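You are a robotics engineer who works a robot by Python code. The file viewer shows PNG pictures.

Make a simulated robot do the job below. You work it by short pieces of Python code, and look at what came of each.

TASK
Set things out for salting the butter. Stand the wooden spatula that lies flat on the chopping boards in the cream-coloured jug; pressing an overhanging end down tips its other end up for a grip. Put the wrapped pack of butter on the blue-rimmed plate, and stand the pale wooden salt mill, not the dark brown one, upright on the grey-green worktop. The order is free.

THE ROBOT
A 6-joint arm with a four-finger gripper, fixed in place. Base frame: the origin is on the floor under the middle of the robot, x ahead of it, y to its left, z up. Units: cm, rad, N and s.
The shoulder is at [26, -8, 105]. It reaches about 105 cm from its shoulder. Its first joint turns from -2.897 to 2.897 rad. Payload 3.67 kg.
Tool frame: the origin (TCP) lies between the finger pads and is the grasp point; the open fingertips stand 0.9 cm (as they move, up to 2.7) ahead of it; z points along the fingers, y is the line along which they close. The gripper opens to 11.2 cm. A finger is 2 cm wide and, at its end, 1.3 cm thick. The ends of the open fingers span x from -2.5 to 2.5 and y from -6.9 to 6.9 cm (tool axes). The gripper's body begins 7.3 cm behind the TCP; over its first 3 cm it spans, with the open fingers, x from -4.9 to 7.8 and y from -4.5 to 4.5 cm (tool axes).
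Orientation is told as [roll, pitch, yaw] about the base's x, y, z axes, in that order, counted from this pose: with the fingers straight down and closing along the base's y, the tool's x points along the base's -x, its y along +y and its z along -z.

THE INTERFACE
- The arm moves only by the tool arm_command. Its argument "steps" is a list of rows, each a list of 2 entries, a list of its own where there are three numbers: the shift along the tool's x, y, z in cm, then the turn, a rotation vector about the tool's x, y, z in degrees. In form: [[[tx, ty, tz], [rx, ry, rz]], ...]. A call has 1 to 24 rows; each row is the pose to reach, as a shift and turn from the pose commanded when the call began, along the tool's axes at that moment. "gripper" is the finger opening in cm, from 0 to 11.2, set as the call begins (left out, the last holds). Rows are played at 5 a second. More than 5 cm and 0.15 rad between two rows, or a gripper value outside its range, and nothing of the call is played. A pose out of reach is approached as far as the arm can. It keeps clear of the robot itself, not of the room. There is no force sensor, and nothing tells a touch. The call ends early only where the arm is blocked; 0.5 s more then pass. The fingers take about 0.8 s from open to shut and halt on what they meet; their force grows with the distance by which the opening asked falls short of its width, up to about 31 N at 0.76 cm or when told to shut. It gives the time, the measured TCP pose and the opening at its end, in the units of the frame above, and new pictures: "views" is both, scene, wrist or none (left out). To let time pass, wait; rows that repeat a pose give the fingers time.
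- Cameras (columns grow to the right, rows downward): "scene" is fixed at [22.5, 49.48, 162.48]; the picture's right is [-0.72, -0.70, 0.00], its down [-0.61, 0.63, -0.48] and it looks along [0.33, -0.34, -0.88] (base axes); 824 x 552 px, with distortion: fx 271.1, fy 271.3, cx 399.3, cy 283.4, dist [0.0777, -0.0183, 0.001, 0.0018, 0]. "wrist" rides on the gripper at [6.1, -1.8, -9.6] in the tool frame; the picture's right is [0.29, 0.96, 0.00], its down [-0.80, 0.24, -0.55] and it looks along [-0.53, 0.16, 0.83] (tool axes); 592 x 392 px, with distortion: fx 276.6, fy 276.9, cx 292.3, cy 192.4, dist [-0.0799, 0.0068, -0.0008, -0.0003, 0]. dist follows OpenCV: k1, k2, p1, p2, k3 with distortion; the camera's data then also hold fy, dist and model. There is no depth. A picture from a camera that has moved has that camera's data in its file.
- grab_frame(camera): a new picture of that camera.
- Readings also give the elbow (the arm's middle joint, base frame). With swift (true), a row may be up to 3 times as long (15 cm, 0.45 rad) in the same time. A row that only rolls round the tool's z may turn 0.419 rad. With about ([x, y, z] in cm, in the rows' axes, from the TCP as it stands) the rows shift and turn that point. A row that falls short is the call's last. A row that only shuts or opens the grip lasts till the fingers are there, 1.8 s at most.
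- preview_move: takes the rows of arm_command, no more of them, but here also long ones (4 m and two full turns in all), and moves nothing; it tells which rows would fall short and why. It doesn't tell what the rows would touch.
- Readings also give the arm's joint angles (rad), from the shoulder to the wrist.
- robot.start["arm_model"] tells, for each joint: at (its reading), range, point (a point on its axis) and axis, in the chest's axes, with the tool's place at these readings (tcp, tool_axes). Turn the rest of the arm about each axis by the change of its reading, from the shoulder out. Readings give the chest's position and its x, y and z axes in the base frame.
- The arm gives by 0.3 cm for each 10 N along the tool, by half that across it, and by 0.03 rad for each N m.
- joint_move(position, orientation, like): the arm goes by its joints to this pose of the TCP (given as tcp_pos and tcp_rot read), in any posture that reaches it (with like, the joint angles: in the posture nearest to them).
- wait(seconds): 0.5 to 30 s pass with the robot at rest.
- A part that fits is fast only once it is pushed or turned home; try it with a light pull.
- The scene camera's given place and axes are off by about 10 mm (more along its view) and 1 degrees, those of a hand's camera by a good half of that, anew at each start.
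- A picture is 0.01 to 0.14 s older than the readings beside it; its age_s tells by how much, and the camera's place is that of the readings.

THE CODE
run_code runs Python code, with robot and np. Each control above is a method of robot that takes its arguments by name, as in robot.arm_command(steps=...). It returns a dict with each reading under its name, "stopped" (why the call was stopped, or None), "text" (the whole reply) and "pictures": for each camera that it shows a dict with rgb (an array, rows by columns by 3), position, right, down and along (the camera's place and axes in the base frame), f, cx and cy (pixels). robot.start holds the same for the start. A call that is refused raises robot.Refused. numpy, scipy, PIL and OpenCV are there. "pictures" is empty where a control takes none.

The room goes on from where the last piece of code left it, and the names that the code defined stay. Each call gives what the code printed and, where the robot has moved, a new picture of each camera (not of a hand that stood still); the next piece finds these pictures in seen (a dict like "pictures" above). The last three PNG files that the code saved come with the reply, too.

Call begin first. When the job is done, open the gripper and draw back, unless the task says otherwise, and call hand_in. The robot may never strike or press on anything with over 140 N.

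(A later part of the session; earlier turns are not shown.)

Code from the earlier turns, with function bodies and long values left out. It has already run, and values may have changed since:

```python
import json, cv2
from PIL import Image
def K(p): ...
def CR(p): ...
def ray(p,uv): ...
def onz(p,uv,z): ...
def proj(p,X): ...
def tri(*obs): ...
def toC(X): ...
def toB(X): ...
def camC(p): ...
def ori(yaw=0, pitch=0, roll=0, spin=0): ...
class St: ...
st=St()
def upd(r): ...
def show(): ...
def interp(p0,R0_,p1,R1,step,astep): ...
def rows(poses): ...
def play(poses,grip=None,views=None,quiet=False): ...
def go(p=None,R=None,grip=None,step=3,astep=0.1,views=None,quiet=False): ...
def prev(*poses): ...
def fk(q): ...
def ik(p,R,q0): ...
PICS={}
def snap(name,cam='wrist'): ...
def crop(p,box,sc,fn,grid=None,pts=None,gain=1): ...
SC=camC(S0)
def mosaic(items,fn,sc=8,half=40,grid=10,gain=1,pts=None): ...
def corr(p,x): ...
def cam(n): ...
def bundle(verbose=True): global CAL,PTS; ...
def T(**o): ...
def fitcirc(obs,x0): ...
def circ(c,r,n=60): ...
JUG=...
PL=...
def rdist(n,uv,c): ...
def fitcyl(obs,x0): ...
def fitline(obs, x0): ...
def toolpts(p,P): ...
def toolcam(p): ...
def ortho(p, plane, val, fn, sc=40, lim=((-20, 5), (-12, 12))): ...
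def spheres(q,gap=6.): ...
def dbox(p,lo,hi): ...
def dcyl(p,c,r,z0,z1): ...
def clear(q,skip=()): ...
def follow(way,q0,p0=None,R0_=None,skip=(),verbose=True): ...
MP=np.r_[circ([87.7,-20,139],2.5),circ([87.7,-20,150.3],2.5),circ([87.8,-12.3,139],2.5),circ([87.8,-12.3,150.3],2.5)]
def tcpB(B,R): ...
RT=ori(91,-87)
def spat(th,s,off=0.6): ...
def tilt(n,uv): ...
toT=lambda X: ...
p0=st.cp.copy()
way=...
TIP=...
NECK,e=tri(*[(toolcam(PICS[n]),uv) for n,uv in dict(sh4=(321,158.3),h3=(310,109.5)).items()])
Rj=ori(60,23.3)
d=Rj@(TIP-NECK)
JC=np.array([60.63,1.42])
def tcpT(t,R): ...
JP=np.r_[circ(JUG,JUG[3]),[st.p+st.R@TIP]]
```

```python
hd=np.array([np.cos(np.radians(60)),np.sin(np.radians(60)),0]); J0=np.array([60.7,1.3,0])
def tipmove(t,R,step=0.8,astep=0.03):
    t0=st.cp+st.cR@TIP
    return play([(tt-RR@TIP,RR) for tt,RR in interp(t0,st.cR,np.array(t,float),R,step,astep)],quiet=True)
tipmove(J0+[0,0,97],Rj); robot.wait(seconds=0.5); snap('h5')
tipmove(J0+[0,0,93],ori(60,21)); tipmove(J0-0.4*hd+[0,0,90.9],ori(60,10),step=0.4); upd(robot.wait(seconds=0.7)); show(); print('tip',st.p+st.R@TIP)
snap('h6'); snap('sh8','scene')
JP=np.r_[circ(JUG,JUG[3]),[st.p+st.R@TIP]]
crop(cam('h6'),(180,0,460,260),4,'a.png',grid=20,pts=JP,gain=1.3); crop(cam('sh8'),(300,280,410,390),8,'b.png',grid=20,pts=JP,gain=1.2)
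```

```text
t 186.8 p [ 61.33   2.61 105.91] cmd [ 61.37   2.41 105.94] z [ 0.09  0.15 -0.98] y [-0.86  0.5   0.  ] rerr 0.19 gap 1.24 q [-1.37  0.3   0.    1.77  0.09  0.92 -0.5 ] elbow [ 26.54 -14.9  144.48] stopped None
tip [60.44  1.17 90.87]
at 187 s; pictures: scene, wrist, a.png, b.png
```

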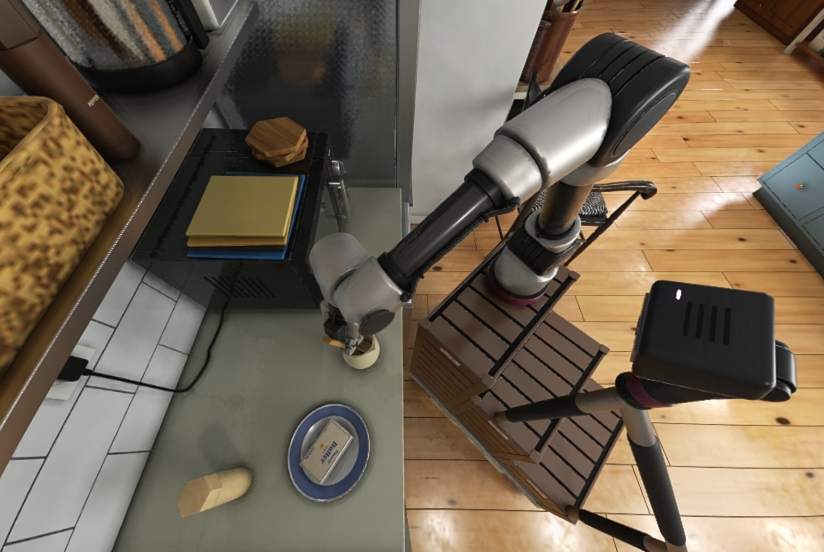

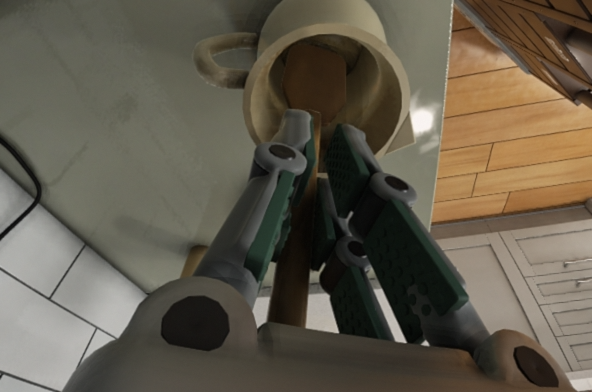

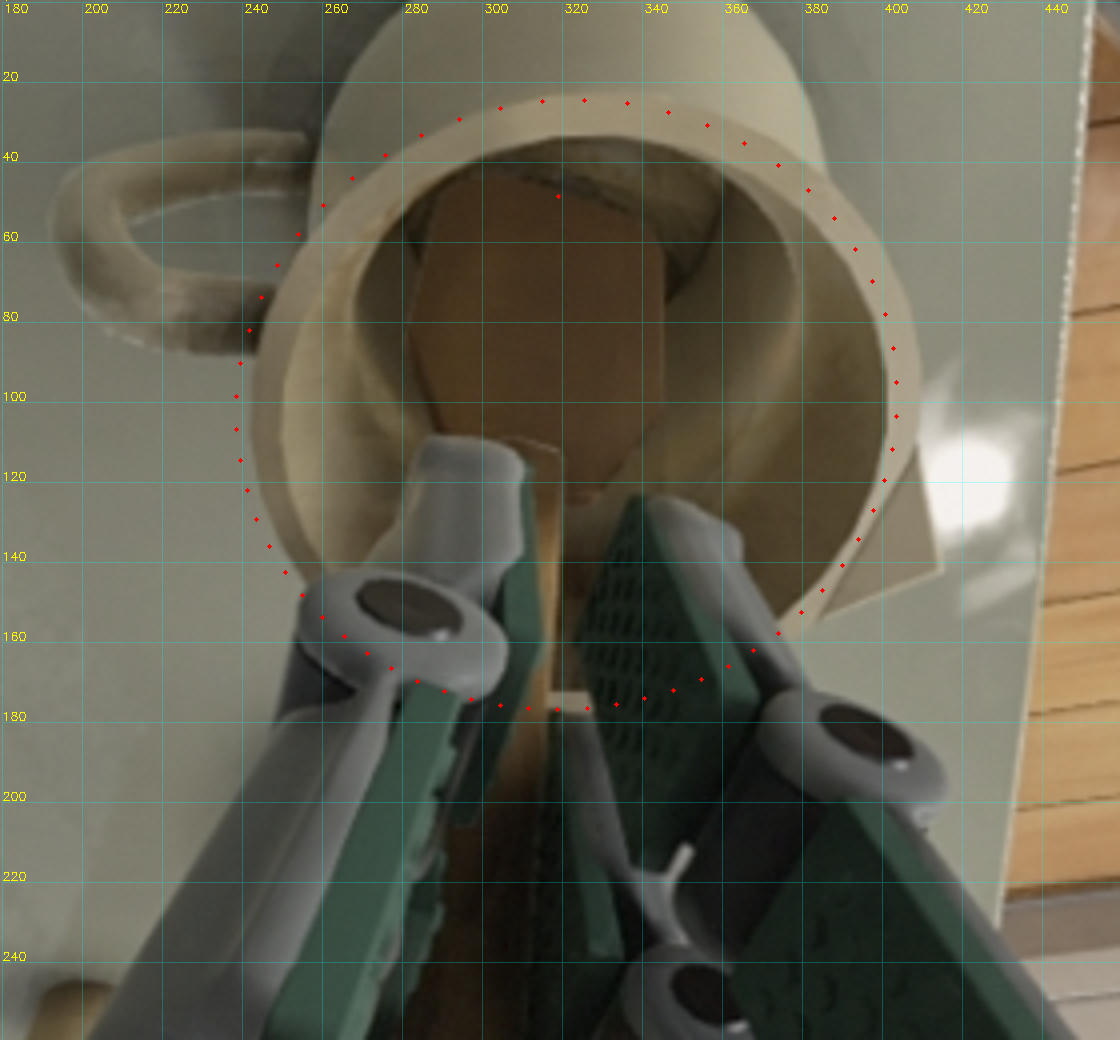

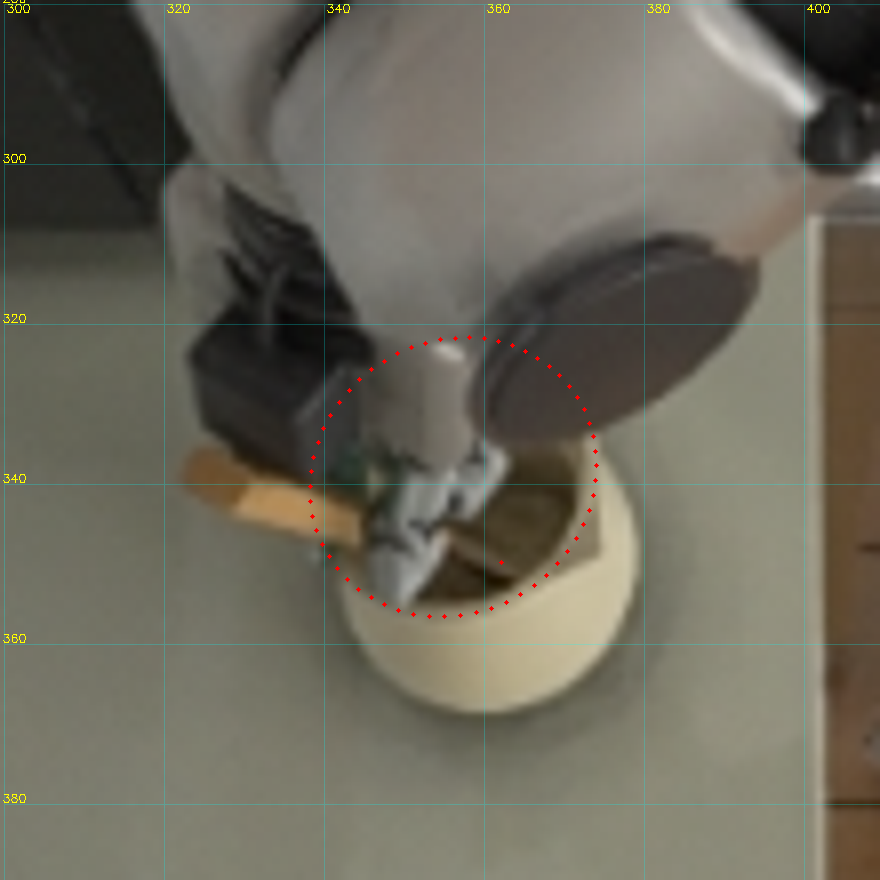

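```python
Rl=ori(60,9.5); J1=J0-0.4*hd+0.15*Rl[:,1]
for z in (90.5,90.2,89.95,89.7,89.45):
    tipmove(J1+[0,0,z],Rl,step=0.3); upd(robot.wait(seconds=0.6)); t=st.p+st.R@TIP
    print(z,'tip',t,'lag',round(t[2]-z,2),'fingertips z',[round((st.p+st.R@[x,0,2.7])[2],2) for x in(-2.5,-.5,2.5)],st.gap)
    if t[2]-z>0.25: break
snap('h7'); snap('sh9','scene')
JP=np.r_[circ(JUG,JUG[3]),[st.p+st.R@TIP]]
crop(cam('h7'),(180,0,460,260),4,'a.png',grid=20,pts=JP,gain=1.4)
```

```text
90.5 tip [60.41  1.27 90.45] lag -0.05 fingertips z [np.float64(103.23), np.float64(102.9), np.float64(102.4)] 1.24
90.2 tip [60.27  1.21 90.27] lag 0.07 fingertips z [np.float64(103.05), np.float64(102.72), np.float64(102.22)] 1.24
89.95 tip [60.2   1.18 90.07] lag 0.12 fingertips z [np.float64(102.83), np.float64(102.51), np.float64(102.02)] 1.24
89.7 tip [60.3   1.2  89.73] lag 0.03 fingertips z [np.float64(102.49), np.float64(102.17), np.float64(101.68)] 1.24
89.45 tip [60.3   1.23 89.41] lag -0.04 fingertips z [np.float64(102.17), np.float64(101.85), np.float64(101.36)] 1.24
at 193 s; pictures: scene, wrist, a.png
```

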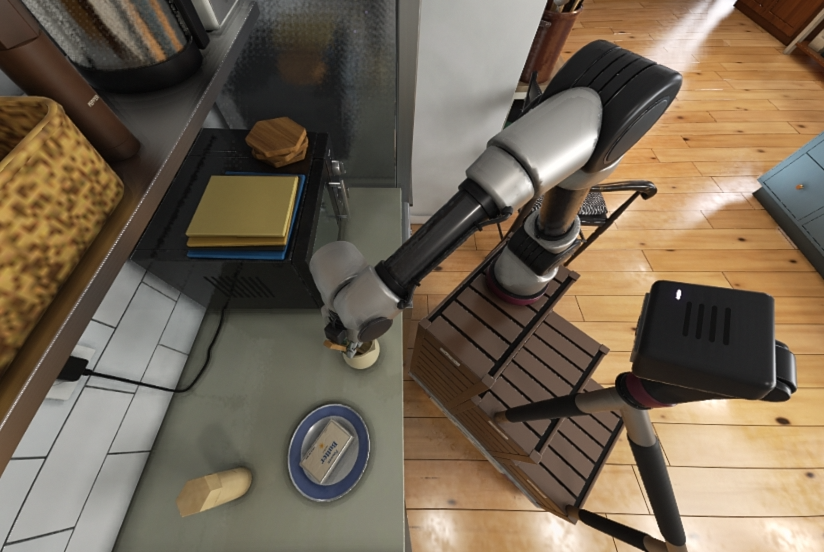

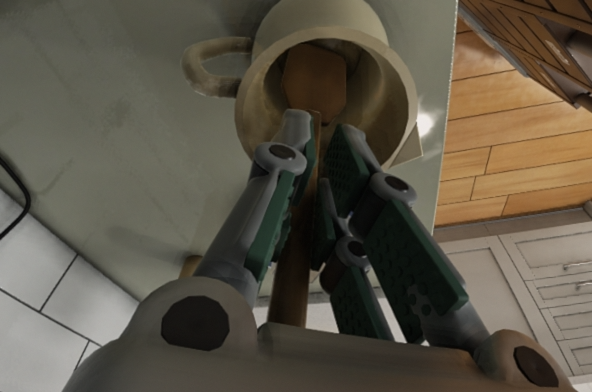

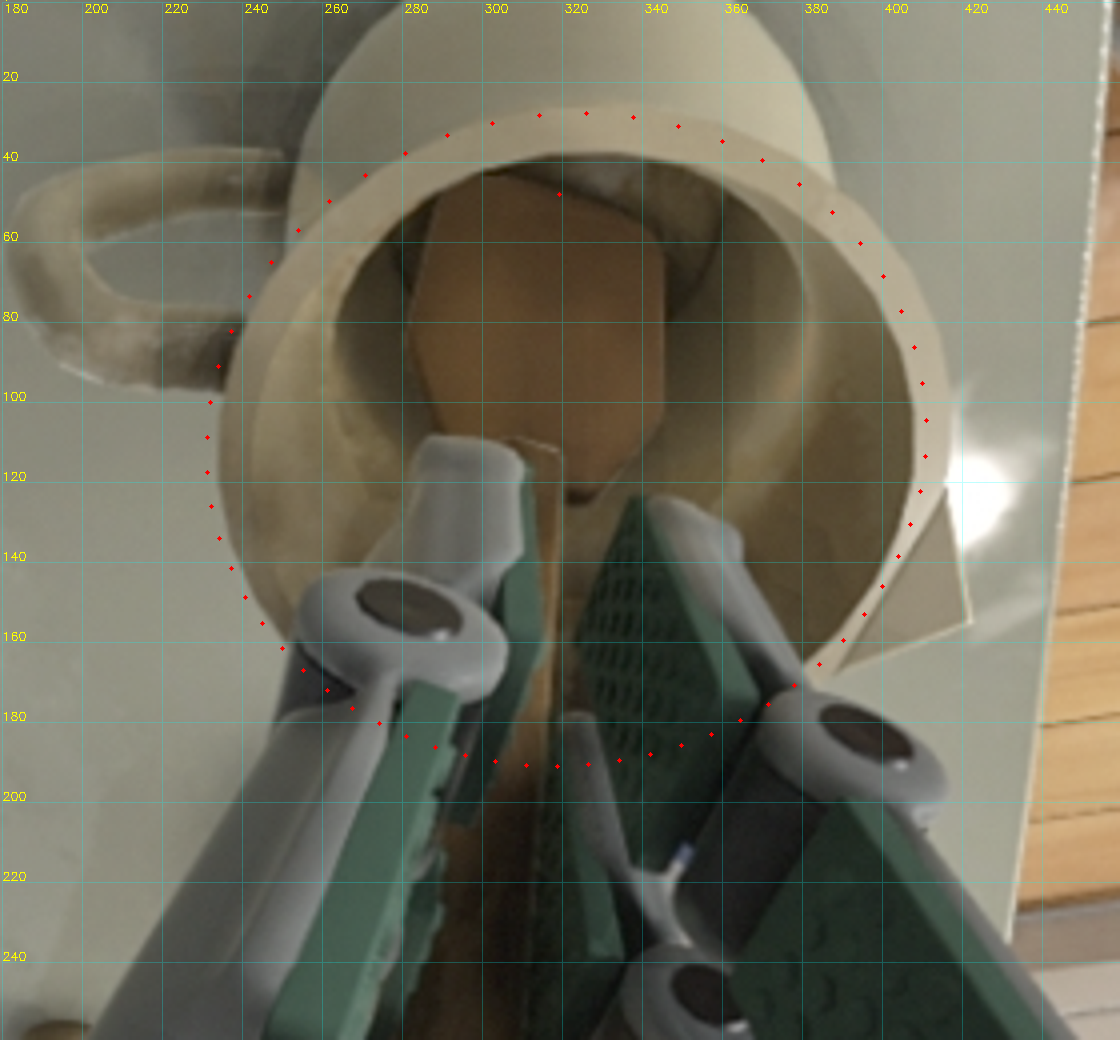

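```python
go(grip=1.9,quiet=True); robot.wait(seconds=1); snap('r1'); go(grip=2.7,quiet=True); robot.wait(seconds=1); snap('r2')
p0=st.cp.copy()
go(p0+[0,0,2]-0.4*hd,step=0.7,quiet=True); go(grip=6,quiet=True)
go(p0+[0,0,6]-2*hd,step=1,quiet=True); robot.wait(seconds=0.5); snap('r3')
go(p0+[0,0,17]-6*hd,step=1.5); robot.wait(seconds=0.7); snap('r4')
ims=[]
for n in('r1','r2','r3'):
    crop(cam(n),(200,0,440,340),2,'t.png',gain=1.3); ims.append(np.array(Image.open('t.png')))
Image.fromarray(np.hstack(ims)).save('a.png')
```

```text
t 202.8 p [ 58.26  -2.38 121.52] cmd [ 58.31  -2.6  121.48] z [ 0.08  0.14 -0.99] y [-0.86  0.5  -0.  ] rerr 0.17 gap 6.02 q [-1.32  0.11  0.    1.6   0.08  1.29 -0.52] elbow [ 20.36 -19.46 146.59] stopped None
at 203 s; pictures: scene, wrist, t.png, a.png
```

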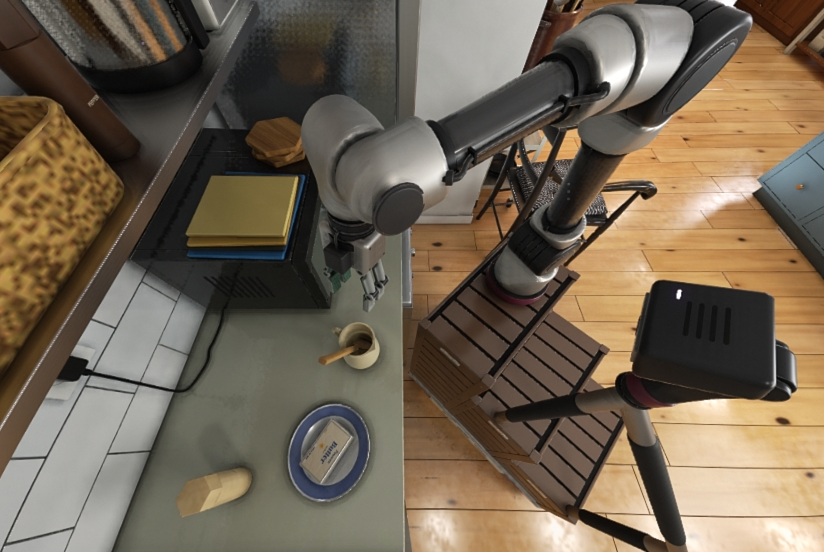

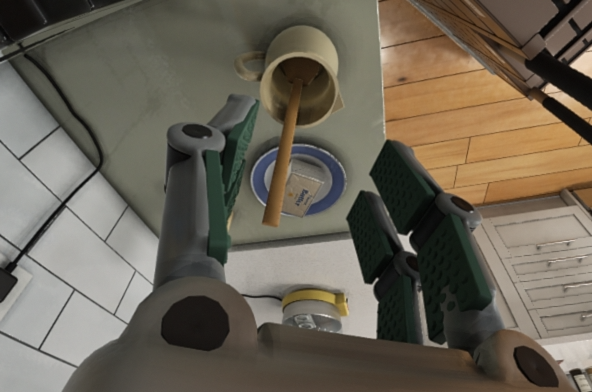

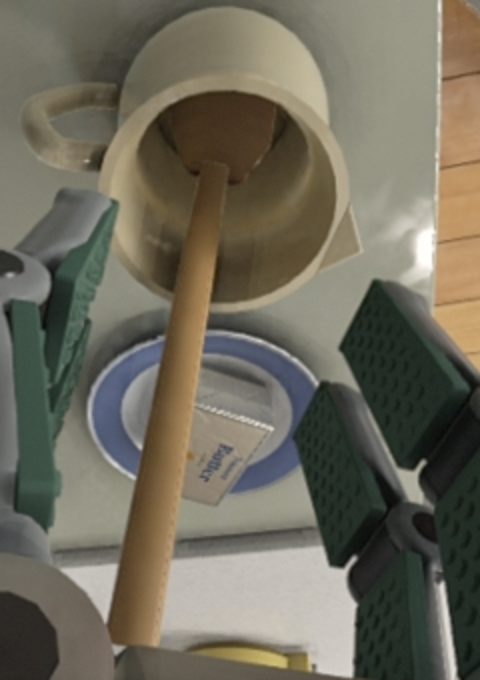

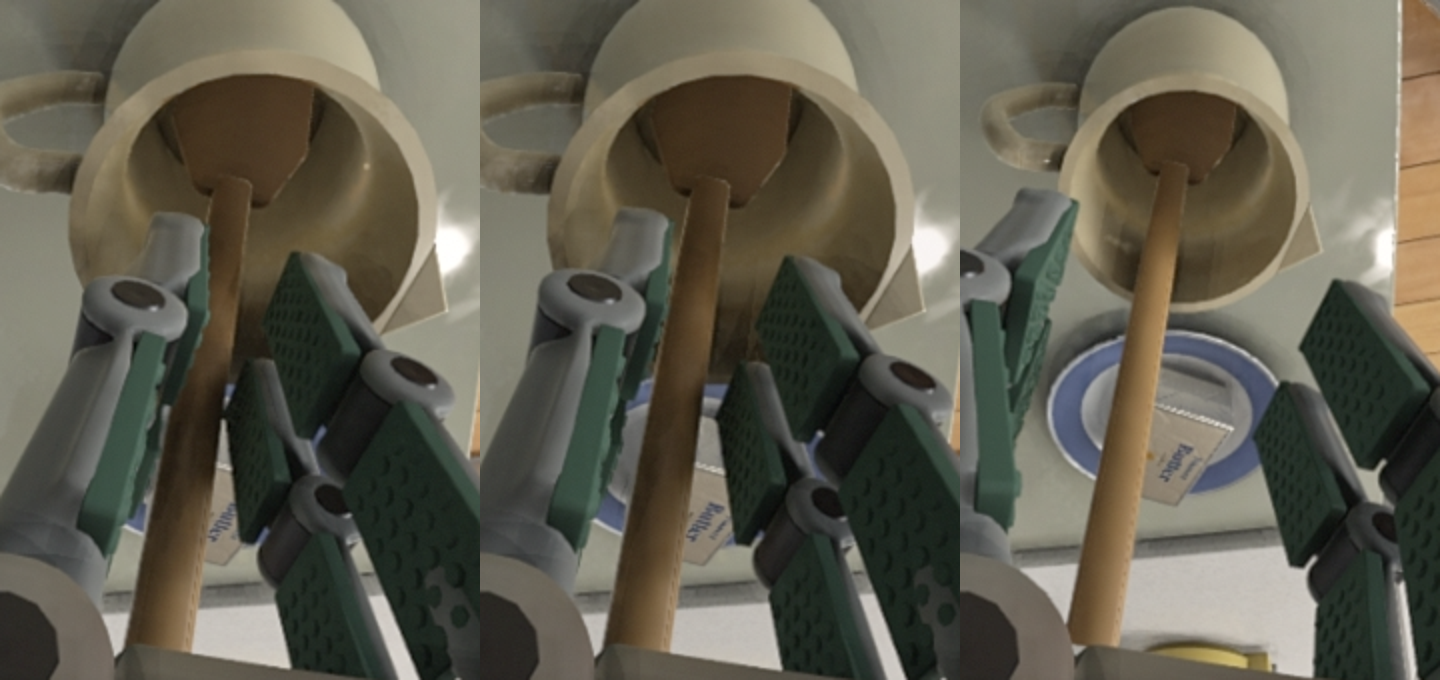

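```python
snap('se1','scene')
E,e=tri((cam('r4'),(270,224.5)),(cam('se1'),(322,360.5))); print('handle end',E,e)
N,e=tri((cam('r4'),(299.5,80)),(cam('r3'),(306,83)),(cam('r2'),(315.5,90))); print('neck',N,e)
print('lean from height',np.degrees(np.arccos((E[2]-89.3)/26.1)),'lean from neck',np.degrees(np.arccos((E-N)[2]/np.linalg.norm(E-N))))
go((56,-12,134),ori(30,25),grip=11.2,quiet=True); go((60,-22,152),ori(0,60),quiet=True); robot.wait(seconds=0.5); snap('e1')
crop(cam('e1'),(0,0,592,392),2,'a.png',pts=MP[120:])
go((46,-34,136),ori(20,15)); robot.wait(seconds=10); se=snap('se2','scene')
d=np.abs(cv2.GaussianBlur(se['rgb'].astype(np.float32),(0,0),1)-cv2.GaussianBlur(SC['rgb'].astype(np.float32),(0,0),1)).max(2)
Image.fromarray(np.clip(d*4,0,255).astype(np.uint8)).save('b.png')
crop(cam(se),(150,300,410,540),4,'c.png',pts=np.r_[circ(JUG,JUG[3]),circ(PL,PL[3]),circ([84.75,28.8,89],2.5),circ([84.75,28.8,104.2],2.6),[E]])
```

```text
handle end [ 64.69   9.1  112.5 ] [0.03 0.03]
neck [61.05  2.98 93.29] [0.09 0.12 0.03]
lean from height 27.243162212555397 lean from neck 20.332180346123824
t 210.4 p [ 45.79 -33.99 136.1 ] cmd [ 46. -34. 136.] z [ 0.24  0.09 -0.97] y [-0.34  0.94 -0.  ] rerr 0.19 gap 11.2 q [-0.59 -0.26  0.    1.59  0.13  1.58 -0.52] elbow [  6.02 -22.51 147.22] stopped None
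at 220 s; pictures: scene, wrist, a.png, b.png, c.png
```

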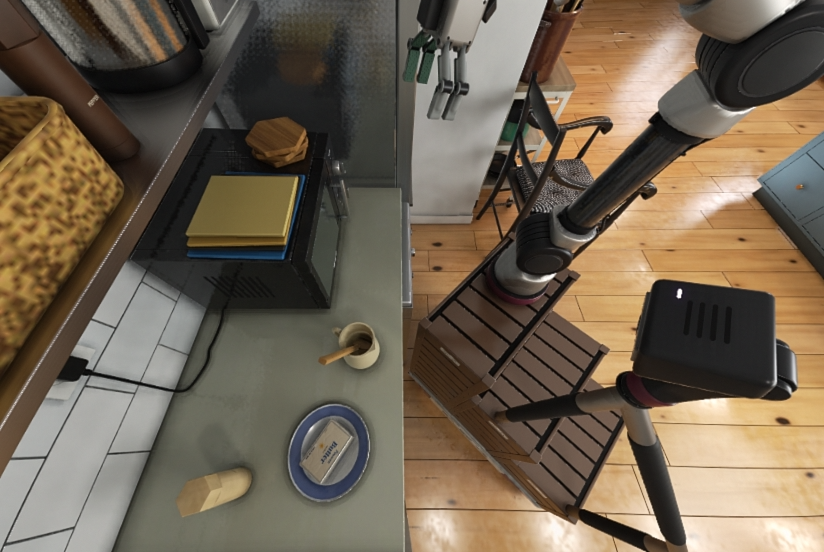

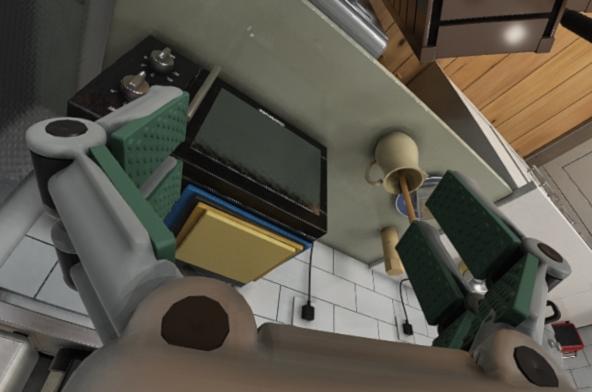

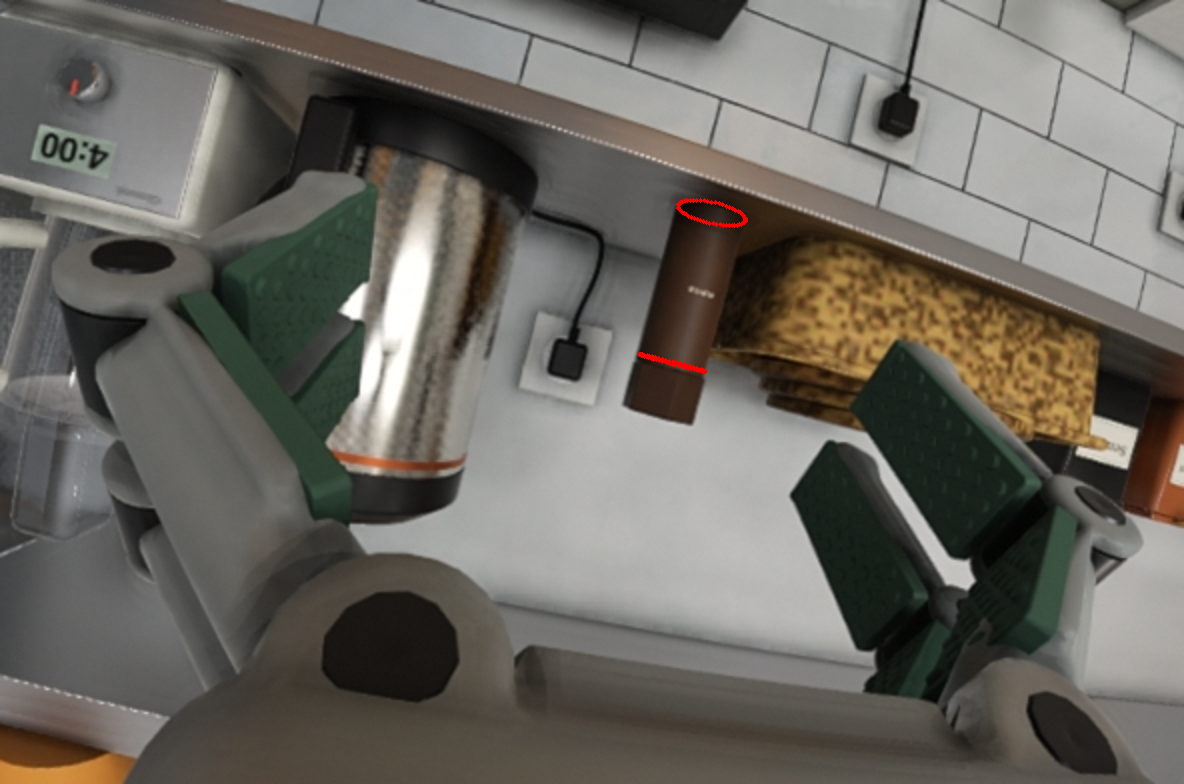

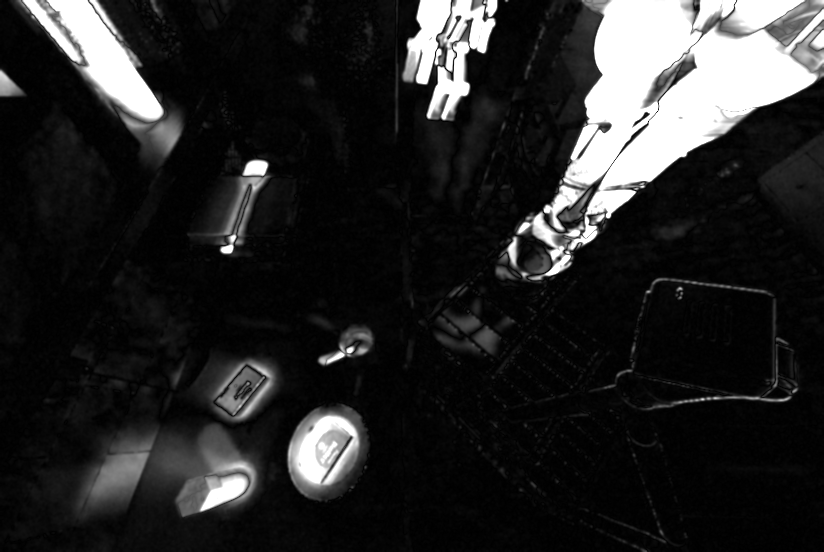

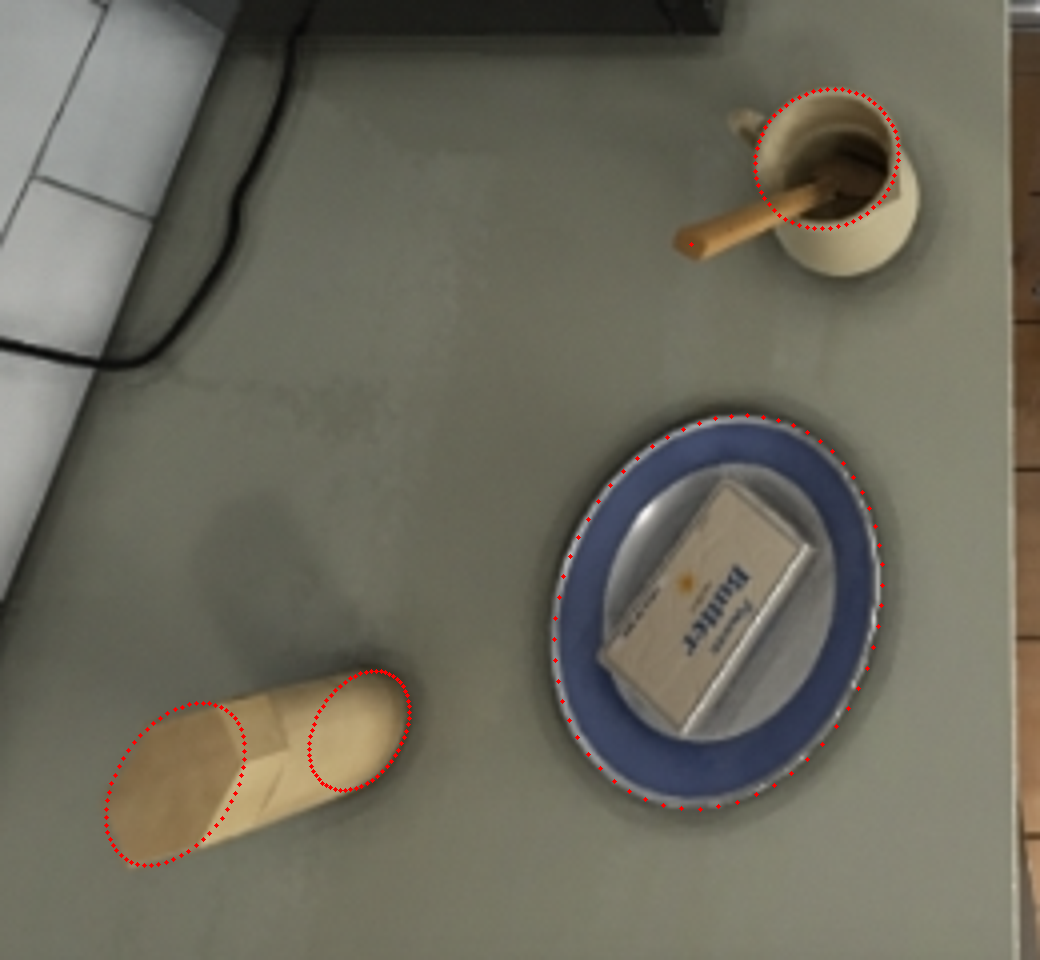

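Request:
hand_in()

```text
Handed in.
```

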